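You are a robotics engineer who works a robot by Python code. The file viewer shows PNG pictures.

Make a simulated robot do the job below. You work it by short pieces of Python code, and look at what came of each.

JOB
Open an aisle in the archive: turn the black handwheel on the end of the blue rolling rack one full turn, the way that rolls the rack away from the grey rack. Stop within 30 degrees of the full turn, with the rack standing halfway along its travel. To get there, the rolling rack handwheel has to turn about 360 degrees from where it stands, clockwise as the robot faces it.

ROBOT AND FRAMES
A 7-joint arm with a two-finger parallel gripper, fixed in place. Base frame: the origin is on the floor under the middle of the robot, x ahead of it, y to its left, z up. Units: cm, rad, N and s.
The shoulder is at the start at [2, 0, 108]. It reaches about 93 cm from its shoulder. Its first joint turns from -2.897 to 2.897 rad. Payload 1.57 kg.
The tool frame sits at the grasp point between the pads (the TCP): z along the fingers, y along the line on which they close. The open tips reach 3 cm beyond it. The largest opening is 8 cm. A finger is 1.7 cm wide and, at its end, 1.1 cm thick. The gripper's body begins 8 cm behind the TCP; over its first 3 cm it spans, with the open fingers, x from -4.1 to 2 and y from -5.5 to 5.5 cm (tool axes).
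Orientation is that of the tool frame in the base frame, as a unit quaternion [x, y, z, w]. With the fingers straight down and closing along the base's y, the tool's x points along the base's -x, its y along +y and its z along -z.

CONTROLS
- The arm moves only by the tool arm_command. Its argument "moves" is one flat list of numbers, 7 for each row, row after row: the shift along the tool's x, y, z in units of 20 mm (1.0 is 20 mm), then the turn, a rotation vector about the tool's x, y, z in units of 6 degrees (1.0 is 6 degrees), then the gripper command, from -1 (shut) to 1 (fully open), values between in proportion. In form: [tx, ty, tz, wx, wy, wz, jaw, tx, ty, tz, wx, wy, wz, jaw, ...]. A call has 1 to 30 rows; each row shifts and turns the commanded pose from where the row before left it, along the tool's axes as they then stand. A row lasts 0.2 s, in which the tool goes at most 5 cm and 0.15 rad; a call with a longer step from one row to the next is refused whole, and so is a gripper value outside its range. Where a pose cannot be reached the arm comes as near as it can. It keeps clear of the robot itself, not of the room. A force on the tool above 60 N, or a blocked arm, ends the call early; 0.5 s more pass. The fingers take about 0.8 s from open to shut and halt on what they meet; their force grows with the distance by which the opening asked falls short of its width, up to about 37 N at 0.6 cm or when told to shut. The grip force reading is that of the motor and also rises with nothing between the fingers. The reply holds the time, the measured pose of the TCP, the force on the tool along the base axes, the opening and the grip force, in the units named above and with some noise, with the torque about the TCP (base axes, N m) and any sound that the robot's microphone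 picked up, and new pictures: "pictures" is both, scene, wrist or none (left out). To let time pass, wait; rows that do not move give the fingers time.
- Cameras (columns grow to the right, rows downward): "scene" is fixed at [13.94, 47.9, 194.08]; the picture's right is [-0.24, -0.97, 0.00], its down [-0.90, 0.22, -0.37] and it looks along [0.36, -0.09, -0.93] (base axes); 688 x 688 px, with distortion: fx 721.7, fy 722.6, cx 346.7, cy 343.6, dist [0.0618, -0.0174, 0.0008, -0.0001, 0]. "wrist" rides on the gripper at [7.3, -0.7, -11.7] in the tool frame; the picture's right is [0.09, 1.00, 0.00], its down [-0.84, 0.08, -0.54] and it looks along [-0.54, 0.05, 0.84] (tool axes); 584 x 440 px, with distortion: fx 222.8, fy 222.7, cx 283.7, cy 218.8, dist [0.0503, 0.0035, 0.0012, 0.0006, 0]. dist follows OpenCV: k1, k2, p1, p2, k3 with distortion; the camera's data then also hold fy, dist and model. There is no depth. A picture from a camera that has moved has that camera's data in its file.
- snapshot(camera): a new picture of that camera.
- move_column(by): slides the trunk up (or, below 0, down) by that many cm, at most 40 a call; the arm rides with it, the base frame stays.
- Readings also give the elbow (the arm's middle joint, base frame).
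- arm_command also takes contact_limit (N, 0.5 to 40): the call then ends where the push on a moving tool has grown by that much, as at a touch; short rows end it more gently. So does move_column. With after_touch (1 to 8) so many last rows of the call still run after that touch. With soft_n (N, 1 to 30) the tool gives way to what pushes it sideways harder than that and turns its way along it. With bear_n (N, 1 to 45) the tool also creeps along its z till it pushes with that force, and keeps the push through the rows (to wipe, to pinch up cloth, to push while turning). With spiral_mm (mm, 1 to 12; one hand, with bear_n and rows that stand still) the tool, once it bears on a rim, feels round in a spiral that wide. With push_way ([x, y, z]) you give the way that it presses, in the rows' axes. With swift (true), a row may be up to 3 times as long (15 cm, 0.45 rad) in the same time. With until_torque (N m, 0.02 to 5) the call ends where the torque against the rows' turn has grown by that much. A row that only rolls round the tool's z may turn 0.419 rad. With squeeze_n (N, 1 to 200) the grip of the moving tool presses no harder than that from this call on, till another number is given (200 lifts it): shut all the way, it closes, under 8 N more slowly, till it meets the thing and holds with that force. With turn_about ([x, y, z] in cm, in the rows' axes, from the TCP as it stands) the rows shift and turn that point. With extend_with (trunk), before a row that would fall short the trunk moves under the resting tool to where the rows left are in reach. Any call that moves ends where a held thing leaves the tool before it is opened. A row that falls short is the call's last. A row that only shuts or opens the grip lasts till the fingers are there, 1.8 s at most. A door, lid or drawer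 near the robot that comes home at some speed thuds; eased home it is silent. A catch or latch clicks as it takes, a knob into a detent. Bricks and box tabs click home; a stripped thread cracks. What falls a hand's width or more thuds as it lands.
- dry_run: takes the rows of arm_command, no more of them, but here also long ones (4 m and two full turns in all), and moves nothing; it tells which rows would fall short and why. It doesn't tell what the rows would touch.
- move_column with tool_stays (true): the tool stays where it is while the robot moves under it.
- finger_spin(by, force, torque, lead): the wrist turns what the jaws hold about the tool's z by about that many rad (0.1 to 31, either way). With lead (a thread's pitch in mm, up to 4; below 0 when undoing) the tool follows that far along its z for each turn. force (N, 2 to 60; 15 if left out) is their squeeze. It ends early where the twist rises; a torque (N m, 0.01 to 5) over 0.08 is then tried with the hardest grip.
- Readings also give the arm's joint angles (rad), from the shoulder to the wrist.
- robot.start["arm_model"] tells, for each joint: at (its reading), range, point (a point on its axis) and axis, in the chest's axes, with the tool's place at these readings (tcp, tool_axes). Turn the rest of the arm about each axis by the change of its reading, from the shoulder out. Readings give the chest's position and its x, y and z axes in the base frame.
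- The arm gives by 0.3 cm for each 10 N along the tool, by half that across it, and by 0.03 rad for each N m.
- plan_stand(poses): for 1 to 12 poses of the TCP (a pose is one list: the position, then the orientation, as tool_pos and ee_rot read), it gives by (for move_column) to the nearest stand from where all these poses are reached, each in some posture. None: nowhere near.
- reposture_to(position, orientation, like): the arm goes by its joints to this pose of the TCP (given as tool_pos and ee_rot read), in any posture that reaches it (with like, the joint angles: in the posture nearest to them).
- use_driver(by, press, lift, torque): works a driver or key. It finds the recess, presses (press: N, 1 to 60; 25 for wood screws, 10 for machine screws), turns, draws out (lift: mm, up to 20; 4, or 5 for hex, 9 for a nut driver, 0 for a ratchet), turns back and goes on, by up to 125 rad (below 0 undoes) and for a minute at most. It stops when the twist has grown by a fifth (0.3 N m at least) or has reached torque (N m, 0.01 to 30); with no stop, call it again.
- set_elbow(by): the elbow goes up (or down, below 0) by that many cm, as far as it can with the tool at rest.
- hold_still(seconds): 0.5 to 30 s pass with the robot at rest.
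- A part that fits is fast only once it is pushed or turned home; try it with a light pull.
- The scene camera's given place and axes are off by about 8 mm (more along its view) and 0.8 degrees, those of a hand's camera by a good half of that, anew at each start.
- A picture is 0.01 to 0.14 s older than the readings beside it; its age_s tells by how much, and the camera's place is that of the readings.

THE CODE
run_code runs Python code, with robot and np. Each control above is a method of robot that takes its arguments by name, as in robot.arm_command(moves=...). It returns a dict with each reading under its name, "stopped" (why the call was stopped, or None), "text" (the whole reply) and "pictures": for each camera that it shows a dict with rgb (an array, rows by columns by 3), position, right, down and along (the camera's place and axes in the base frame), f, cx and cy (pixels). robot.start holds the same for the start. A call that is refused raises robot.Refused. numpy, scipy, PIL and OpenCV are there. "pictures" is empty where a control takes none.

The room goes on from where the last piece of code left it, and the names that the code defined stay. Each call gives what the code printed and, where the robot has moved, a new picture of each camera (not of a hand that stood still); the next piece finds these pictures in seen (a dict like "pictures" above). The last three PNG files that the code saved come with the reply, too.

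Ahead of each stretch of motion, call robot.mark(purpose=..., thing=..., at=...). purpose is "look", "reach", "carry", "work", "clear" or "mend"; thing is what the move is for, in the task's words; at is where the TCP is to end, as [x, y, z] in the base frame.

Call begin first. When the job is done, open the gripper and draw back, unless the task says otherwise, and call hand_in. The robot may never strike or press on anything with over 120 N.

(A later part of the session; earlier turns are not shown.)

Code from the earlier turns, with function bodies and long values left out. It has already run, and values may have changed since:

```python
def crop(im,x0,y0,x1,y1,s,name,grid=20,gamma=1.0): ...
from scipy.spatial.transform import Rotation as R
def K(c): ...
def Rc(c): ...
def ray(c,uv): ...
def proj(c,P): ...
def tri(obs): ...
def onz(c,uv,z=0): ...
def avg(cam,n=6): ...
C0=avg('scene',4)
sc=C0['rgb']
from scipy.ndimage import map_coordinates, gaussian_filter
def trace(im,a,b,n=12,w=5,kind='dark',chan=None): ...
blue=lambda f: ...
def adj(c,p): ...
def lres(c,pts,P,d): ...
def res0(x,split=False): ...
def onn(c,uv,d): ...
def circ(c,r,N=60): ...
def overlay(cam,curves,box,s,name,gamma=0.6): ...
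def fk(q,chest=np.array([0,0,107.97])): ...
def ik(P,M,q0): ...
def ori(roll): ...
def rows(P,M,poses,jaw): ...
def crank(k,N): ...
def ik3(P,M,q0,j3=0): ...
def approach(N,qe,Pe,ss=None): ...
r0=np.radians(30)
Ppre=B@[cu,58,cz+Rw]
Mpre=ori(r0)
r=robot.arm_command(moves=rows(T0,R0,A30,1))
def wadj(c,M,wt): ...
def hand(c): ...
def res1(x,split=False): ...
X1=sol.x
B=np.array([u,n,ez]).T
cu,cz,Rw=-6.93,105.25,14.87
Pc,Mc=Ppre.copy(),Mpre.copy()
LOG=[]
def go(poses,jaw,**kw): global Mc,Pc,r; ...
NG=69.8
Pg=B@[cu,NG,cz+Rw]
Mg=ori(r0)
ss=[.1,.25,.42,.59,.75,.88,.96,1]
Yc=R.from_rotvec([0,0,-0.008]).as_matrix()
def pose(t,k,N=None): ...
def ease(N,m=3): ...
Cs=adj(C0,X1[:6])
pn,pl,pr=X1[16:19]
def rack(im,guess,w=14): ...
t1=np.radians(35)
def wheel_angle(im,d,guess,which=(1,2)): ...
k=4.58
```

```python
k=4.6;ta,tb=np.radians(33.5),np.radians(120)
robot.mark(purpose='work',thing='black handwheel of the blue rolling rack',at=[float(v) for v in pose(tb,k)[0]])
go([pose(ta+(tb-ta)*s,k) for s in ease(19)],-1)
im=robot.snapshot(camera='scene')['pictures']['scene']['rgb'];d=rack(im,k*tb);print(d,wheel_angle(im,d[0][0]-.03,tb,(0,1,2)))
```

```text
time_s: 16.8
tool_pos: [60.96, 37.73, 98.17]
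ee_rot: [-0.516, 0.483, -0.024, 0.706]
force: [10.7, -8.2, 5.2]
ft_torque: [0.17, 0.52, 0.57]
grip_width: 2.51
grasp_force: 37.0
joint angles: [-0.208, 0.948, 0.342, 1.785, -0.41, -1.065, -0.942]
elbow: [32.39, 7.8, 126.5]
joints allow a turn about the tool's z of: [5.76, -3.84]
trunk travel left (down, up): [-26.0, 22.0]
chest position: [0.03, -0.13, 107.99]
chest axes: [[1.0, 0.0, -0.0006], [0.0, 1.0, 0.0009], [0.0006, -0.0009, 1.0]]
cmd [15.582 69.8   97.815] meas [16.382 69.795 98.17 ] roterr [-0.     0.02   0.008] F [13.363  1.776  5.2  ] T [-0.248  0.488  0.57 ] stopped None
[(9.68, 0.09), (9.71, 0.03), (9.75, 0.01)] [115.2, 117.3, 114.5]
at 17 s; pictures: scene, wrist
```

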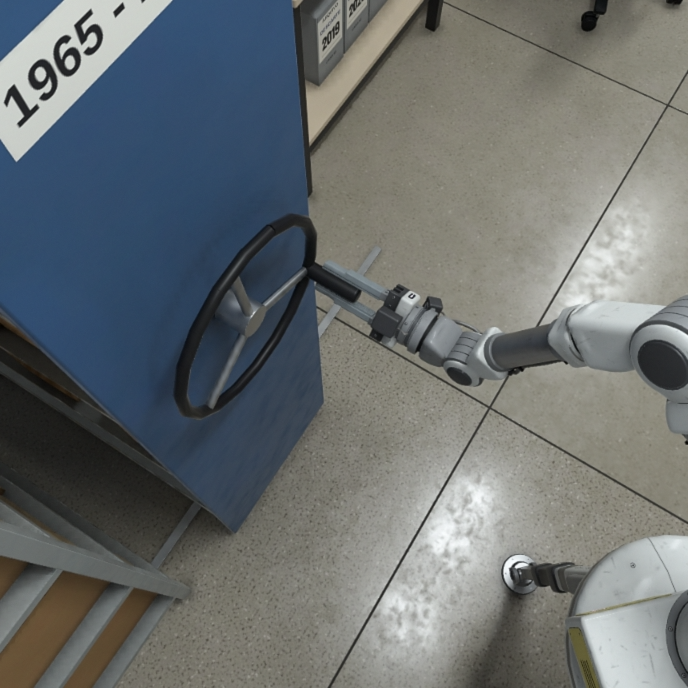

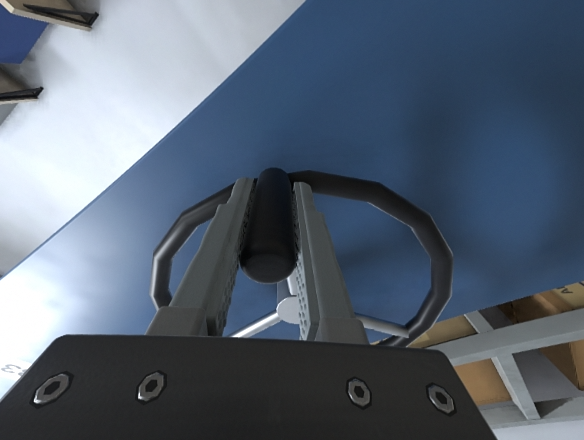

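```python
k=4.77;ta,tb=np.radians(119.5),np.radians(240)
robot.mark(purpose='work',thing='black handwheel of the blue rolling rack',at=[float(v) for v in pose(tb,k)[0]])
go([pose(ta+(tb-ta)*s,k) for s in ease(25)],-1)
im=robot.snapshot(camera='scene')['pictures']['scene']['rgb'];d=rack(im,k*tb);print(d,wheel_angle(im,d[0][0]-.03,tb,(0,1,2)))
```

```text
time_s: 22.2
tool_pos: [49.26, 49.49, 97.81]
ee_rot: [0.034, 0.705, 0.522, 0.479]
force: [-2.9, 5.0, 0.3]
ft_torque: [0.06, 0.07, 0.34]
grip_width: 2.52
grasp_force: 36.8
joint angles: [-0.059, 1.293, 1.03, 1.873, -0.185, -1.133, -0.031]
elbow: [36.75, 4.84, 116.07]
joints allow a turn about the tool's z of: [4.014, -5.76]
trunk travel left (down, up): [-26.0, 22.0]
chest position: [-0.07, -0.05, 108.07]
chest axes: [[1.0, 0.0, 0.0], [0.0, 1.0, -0.0008], [0.0, 0.0008, 1.0]]
cmd [ 0.173 69.8   97.815] meas [-0.207 69.827 97.81 ] roterr [0.004 0.004 0.003] F [-5.587  1.481  0.3  ] T [-0.007  0.092  0.34 ] stopped None
[(19.48, 0.17), (20.14, 0.03), (20.15, 0.01)] [240.0, 242.1, 239.7]
at 22 s; pictures: scene, wrist
```

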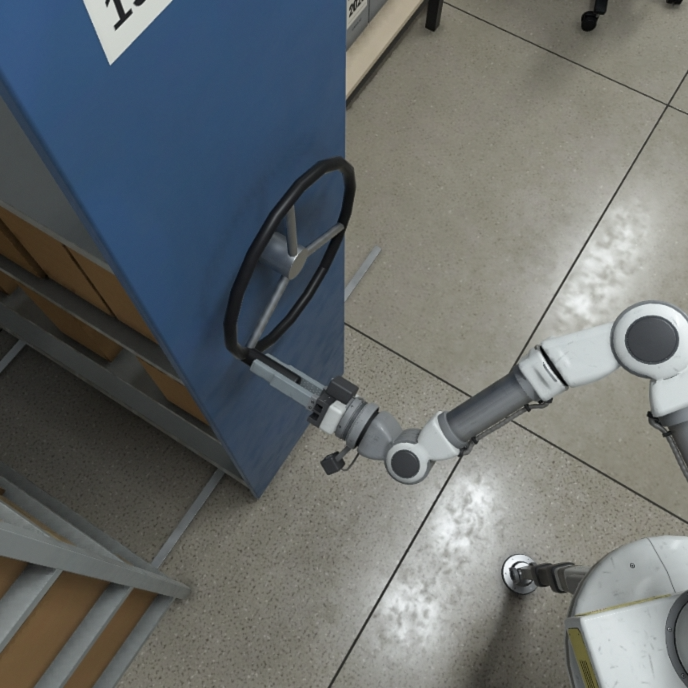

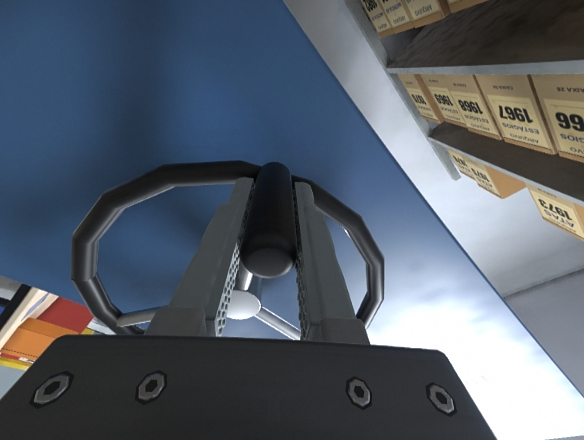

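```python
ta,tb=np.radians(240),np.radians(360.5)
ps=[pose(ta+(tb-ta)*s,k) for s in ease(27,4)]
dr=robot.dry_run(moves=rows(Pc,Mc,ps+[pose(tb,k,55)],-1))['text'];print(dr)
if dr.startswith('every'):
    robot.mark(purpose='work',thing='black handwheel of the blue rolling rack',at=[float(v) for v in ps[-1][0]])
    go(ps,-1)
    im=robot.snapshot(camera='scene')['pictures']['scene']['rgb']
    try:
        d=rack(im,k*tb);print(d,wheel_angle(im,d[1][0],tb,(0,1,2)))
    except Exception as e: print(e)
```

```text
every row is in reach
time_s: 28.0
tool_pos: [65.8, 32.83, 120.23]
ee_rot: [0.564, 0.427, 0.7, -0.096]
force: [-5.4, 3.9, 0.7]
ft_torque: [0.54, -0.25, -1.82]
grip_width: 2.57
grasp_force: 37.0
joint angles: [0.469, 1.442, 1.772, 1.662, 0.531, -0.469, 0.637]
elbow: [35.49, -12.99, 113.38]
joints allow a turn about the tool's z of: [3.316, -6.283]
trunk travel left (down, up): [-26.0, 22.0]
chest position: [-0.09, -0.1, 108.11]
chest axes: [[1.0, 0.0, 0.0002], [0.0, 1.0, -0.0002], [-0.0002, 0.0002, 1.0]]
cmd [ 23.212  69.8   120.119] meas [ 23.269  69.757 120.23 ] roterr [-0.001  0.005  0.008] F [-6.575 -1.065  0.7  ] T [ 0.558  0.205 -1.82 ] stopped None
numpy/_core/fromnumeric.py:3860: RuntimeWarning: Mean of empty slice.
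  return _methods._mean(a, axis=axis, dtype=dtype,
numpy/_core/_methods.py:144: RuntimeWarning: invalid value encountered in scalar divide
  ret = ret.dtype.type(ret / rcount)
numpy/_core/_methods.py:222: RuntimeWarning: Degrees of freedom <= 0 for slice
  ret = _var(a, axis=axis, dtype=dtype, out=out, ddof=ddof,
numpy/_core/_methods.py:180: RuntimeWarning: invalid value encountered in divide
  arrmean = um.true_divide(arrmean, div, out=arrmean,
numpy/_core/_methods.py:214: RuntimeWarning: invalid value encountered in scalar divide
  ret = ret.dtype.type(ret / rcount)
[(29.02, 0.34), (30.18, 0.04), (nan, nan)] [360.2, 360.4, 361.8]
at 28 s; pictures: scene, wrist
```

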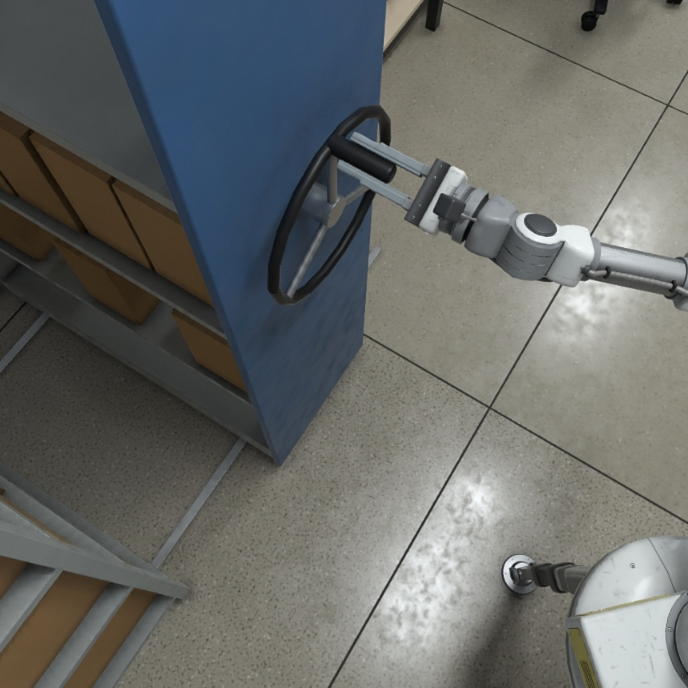

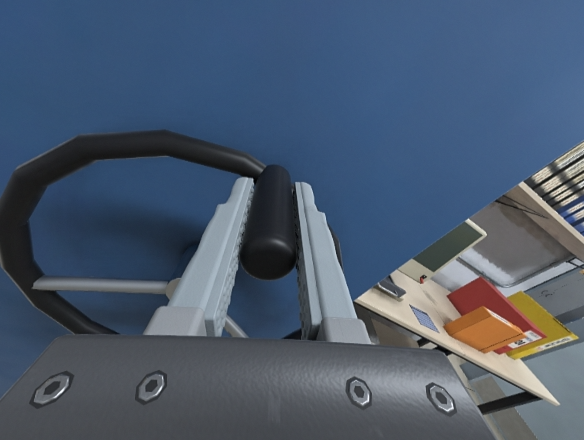

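```python
Pe,Me=pose(tb,k,53);Ps=Pc.copy()
robot.mark(purpose='clear',thing='handle of the black handwheel',at=[float(v) for v in Pe])
go([(Ps,Me)]+[(Ps+(Pe-Ps)*s,Me) for s in ease(10)],1)
im=robot.snapshot(camera='scene')['pictures']['scene']['rgb']
a,b=proj(Cs,np.array([[pr+30,pn,8],[pr+30,pn,45]])@B.T)
d=np.median([onn(Cs,q,pn)[0]-pr for q in trace(im,a,b,12,w=14,kind='edge',chan=blue)])
print(d,wheel_angle(im,d,tb,(0,2)))
```

```text
time_s: 31.8
tool_pos: [54.03, 20.97, 120.11]
ee_rot: [0.565, 0.425, 0.701, -0.091]
force: [-0.6, -0.4, 0.5]
ft_torque: [-0.03, -0.01, -0.03]
grip_width: 8.0
grasp_force: 0.1
joint angles: [0.906, 1.47, 1.887, 2.189, 0.574, -0.581, 0.696]
elbow: [26.77, -25.98, 112.62]
joints allow a turn about the tool's z of: [2.967, -5.934]
trunk travel left (down, up): [-26.0, 22.0]
chest position: [-0.01, 0.04, 107.98]
chest axes: [[1.0, 0.0, 0.0001], [0.0, 1.0, 0.0001], [-0.0001, -0.0001, 1.0]]
cmd [ 23.212  53.    120.119] meas [ 23.343  53.048 120.11 ] roterr [-0.     0.001 -0.003] F [-0.141 -0.707  0.5  ] T [-0.014 -0.028 -0.03 ] stopped None
30.214356122327615 [360.3, 362.3]
at 32 s; pictures: scene, wrist
```

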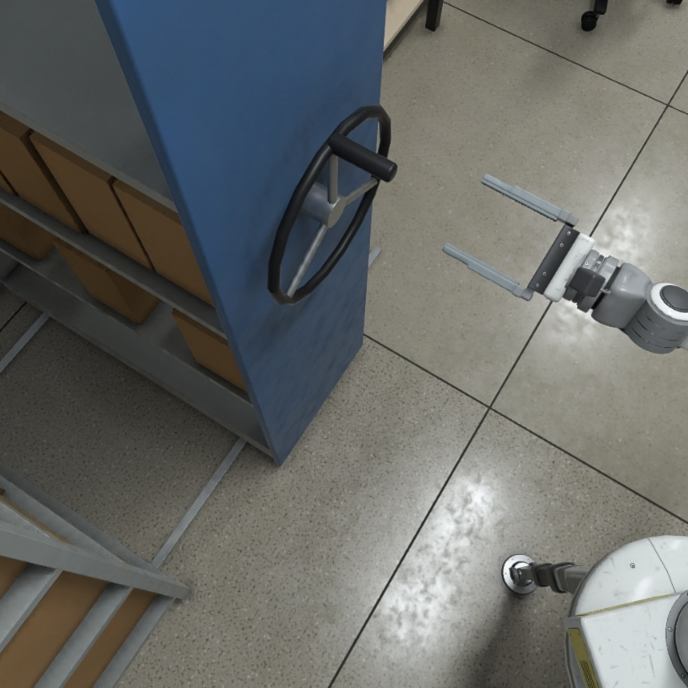

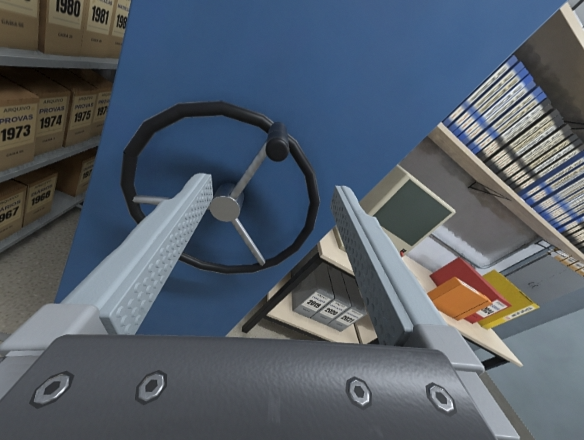

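Request:
hand_in()

```text
Handed in.
```

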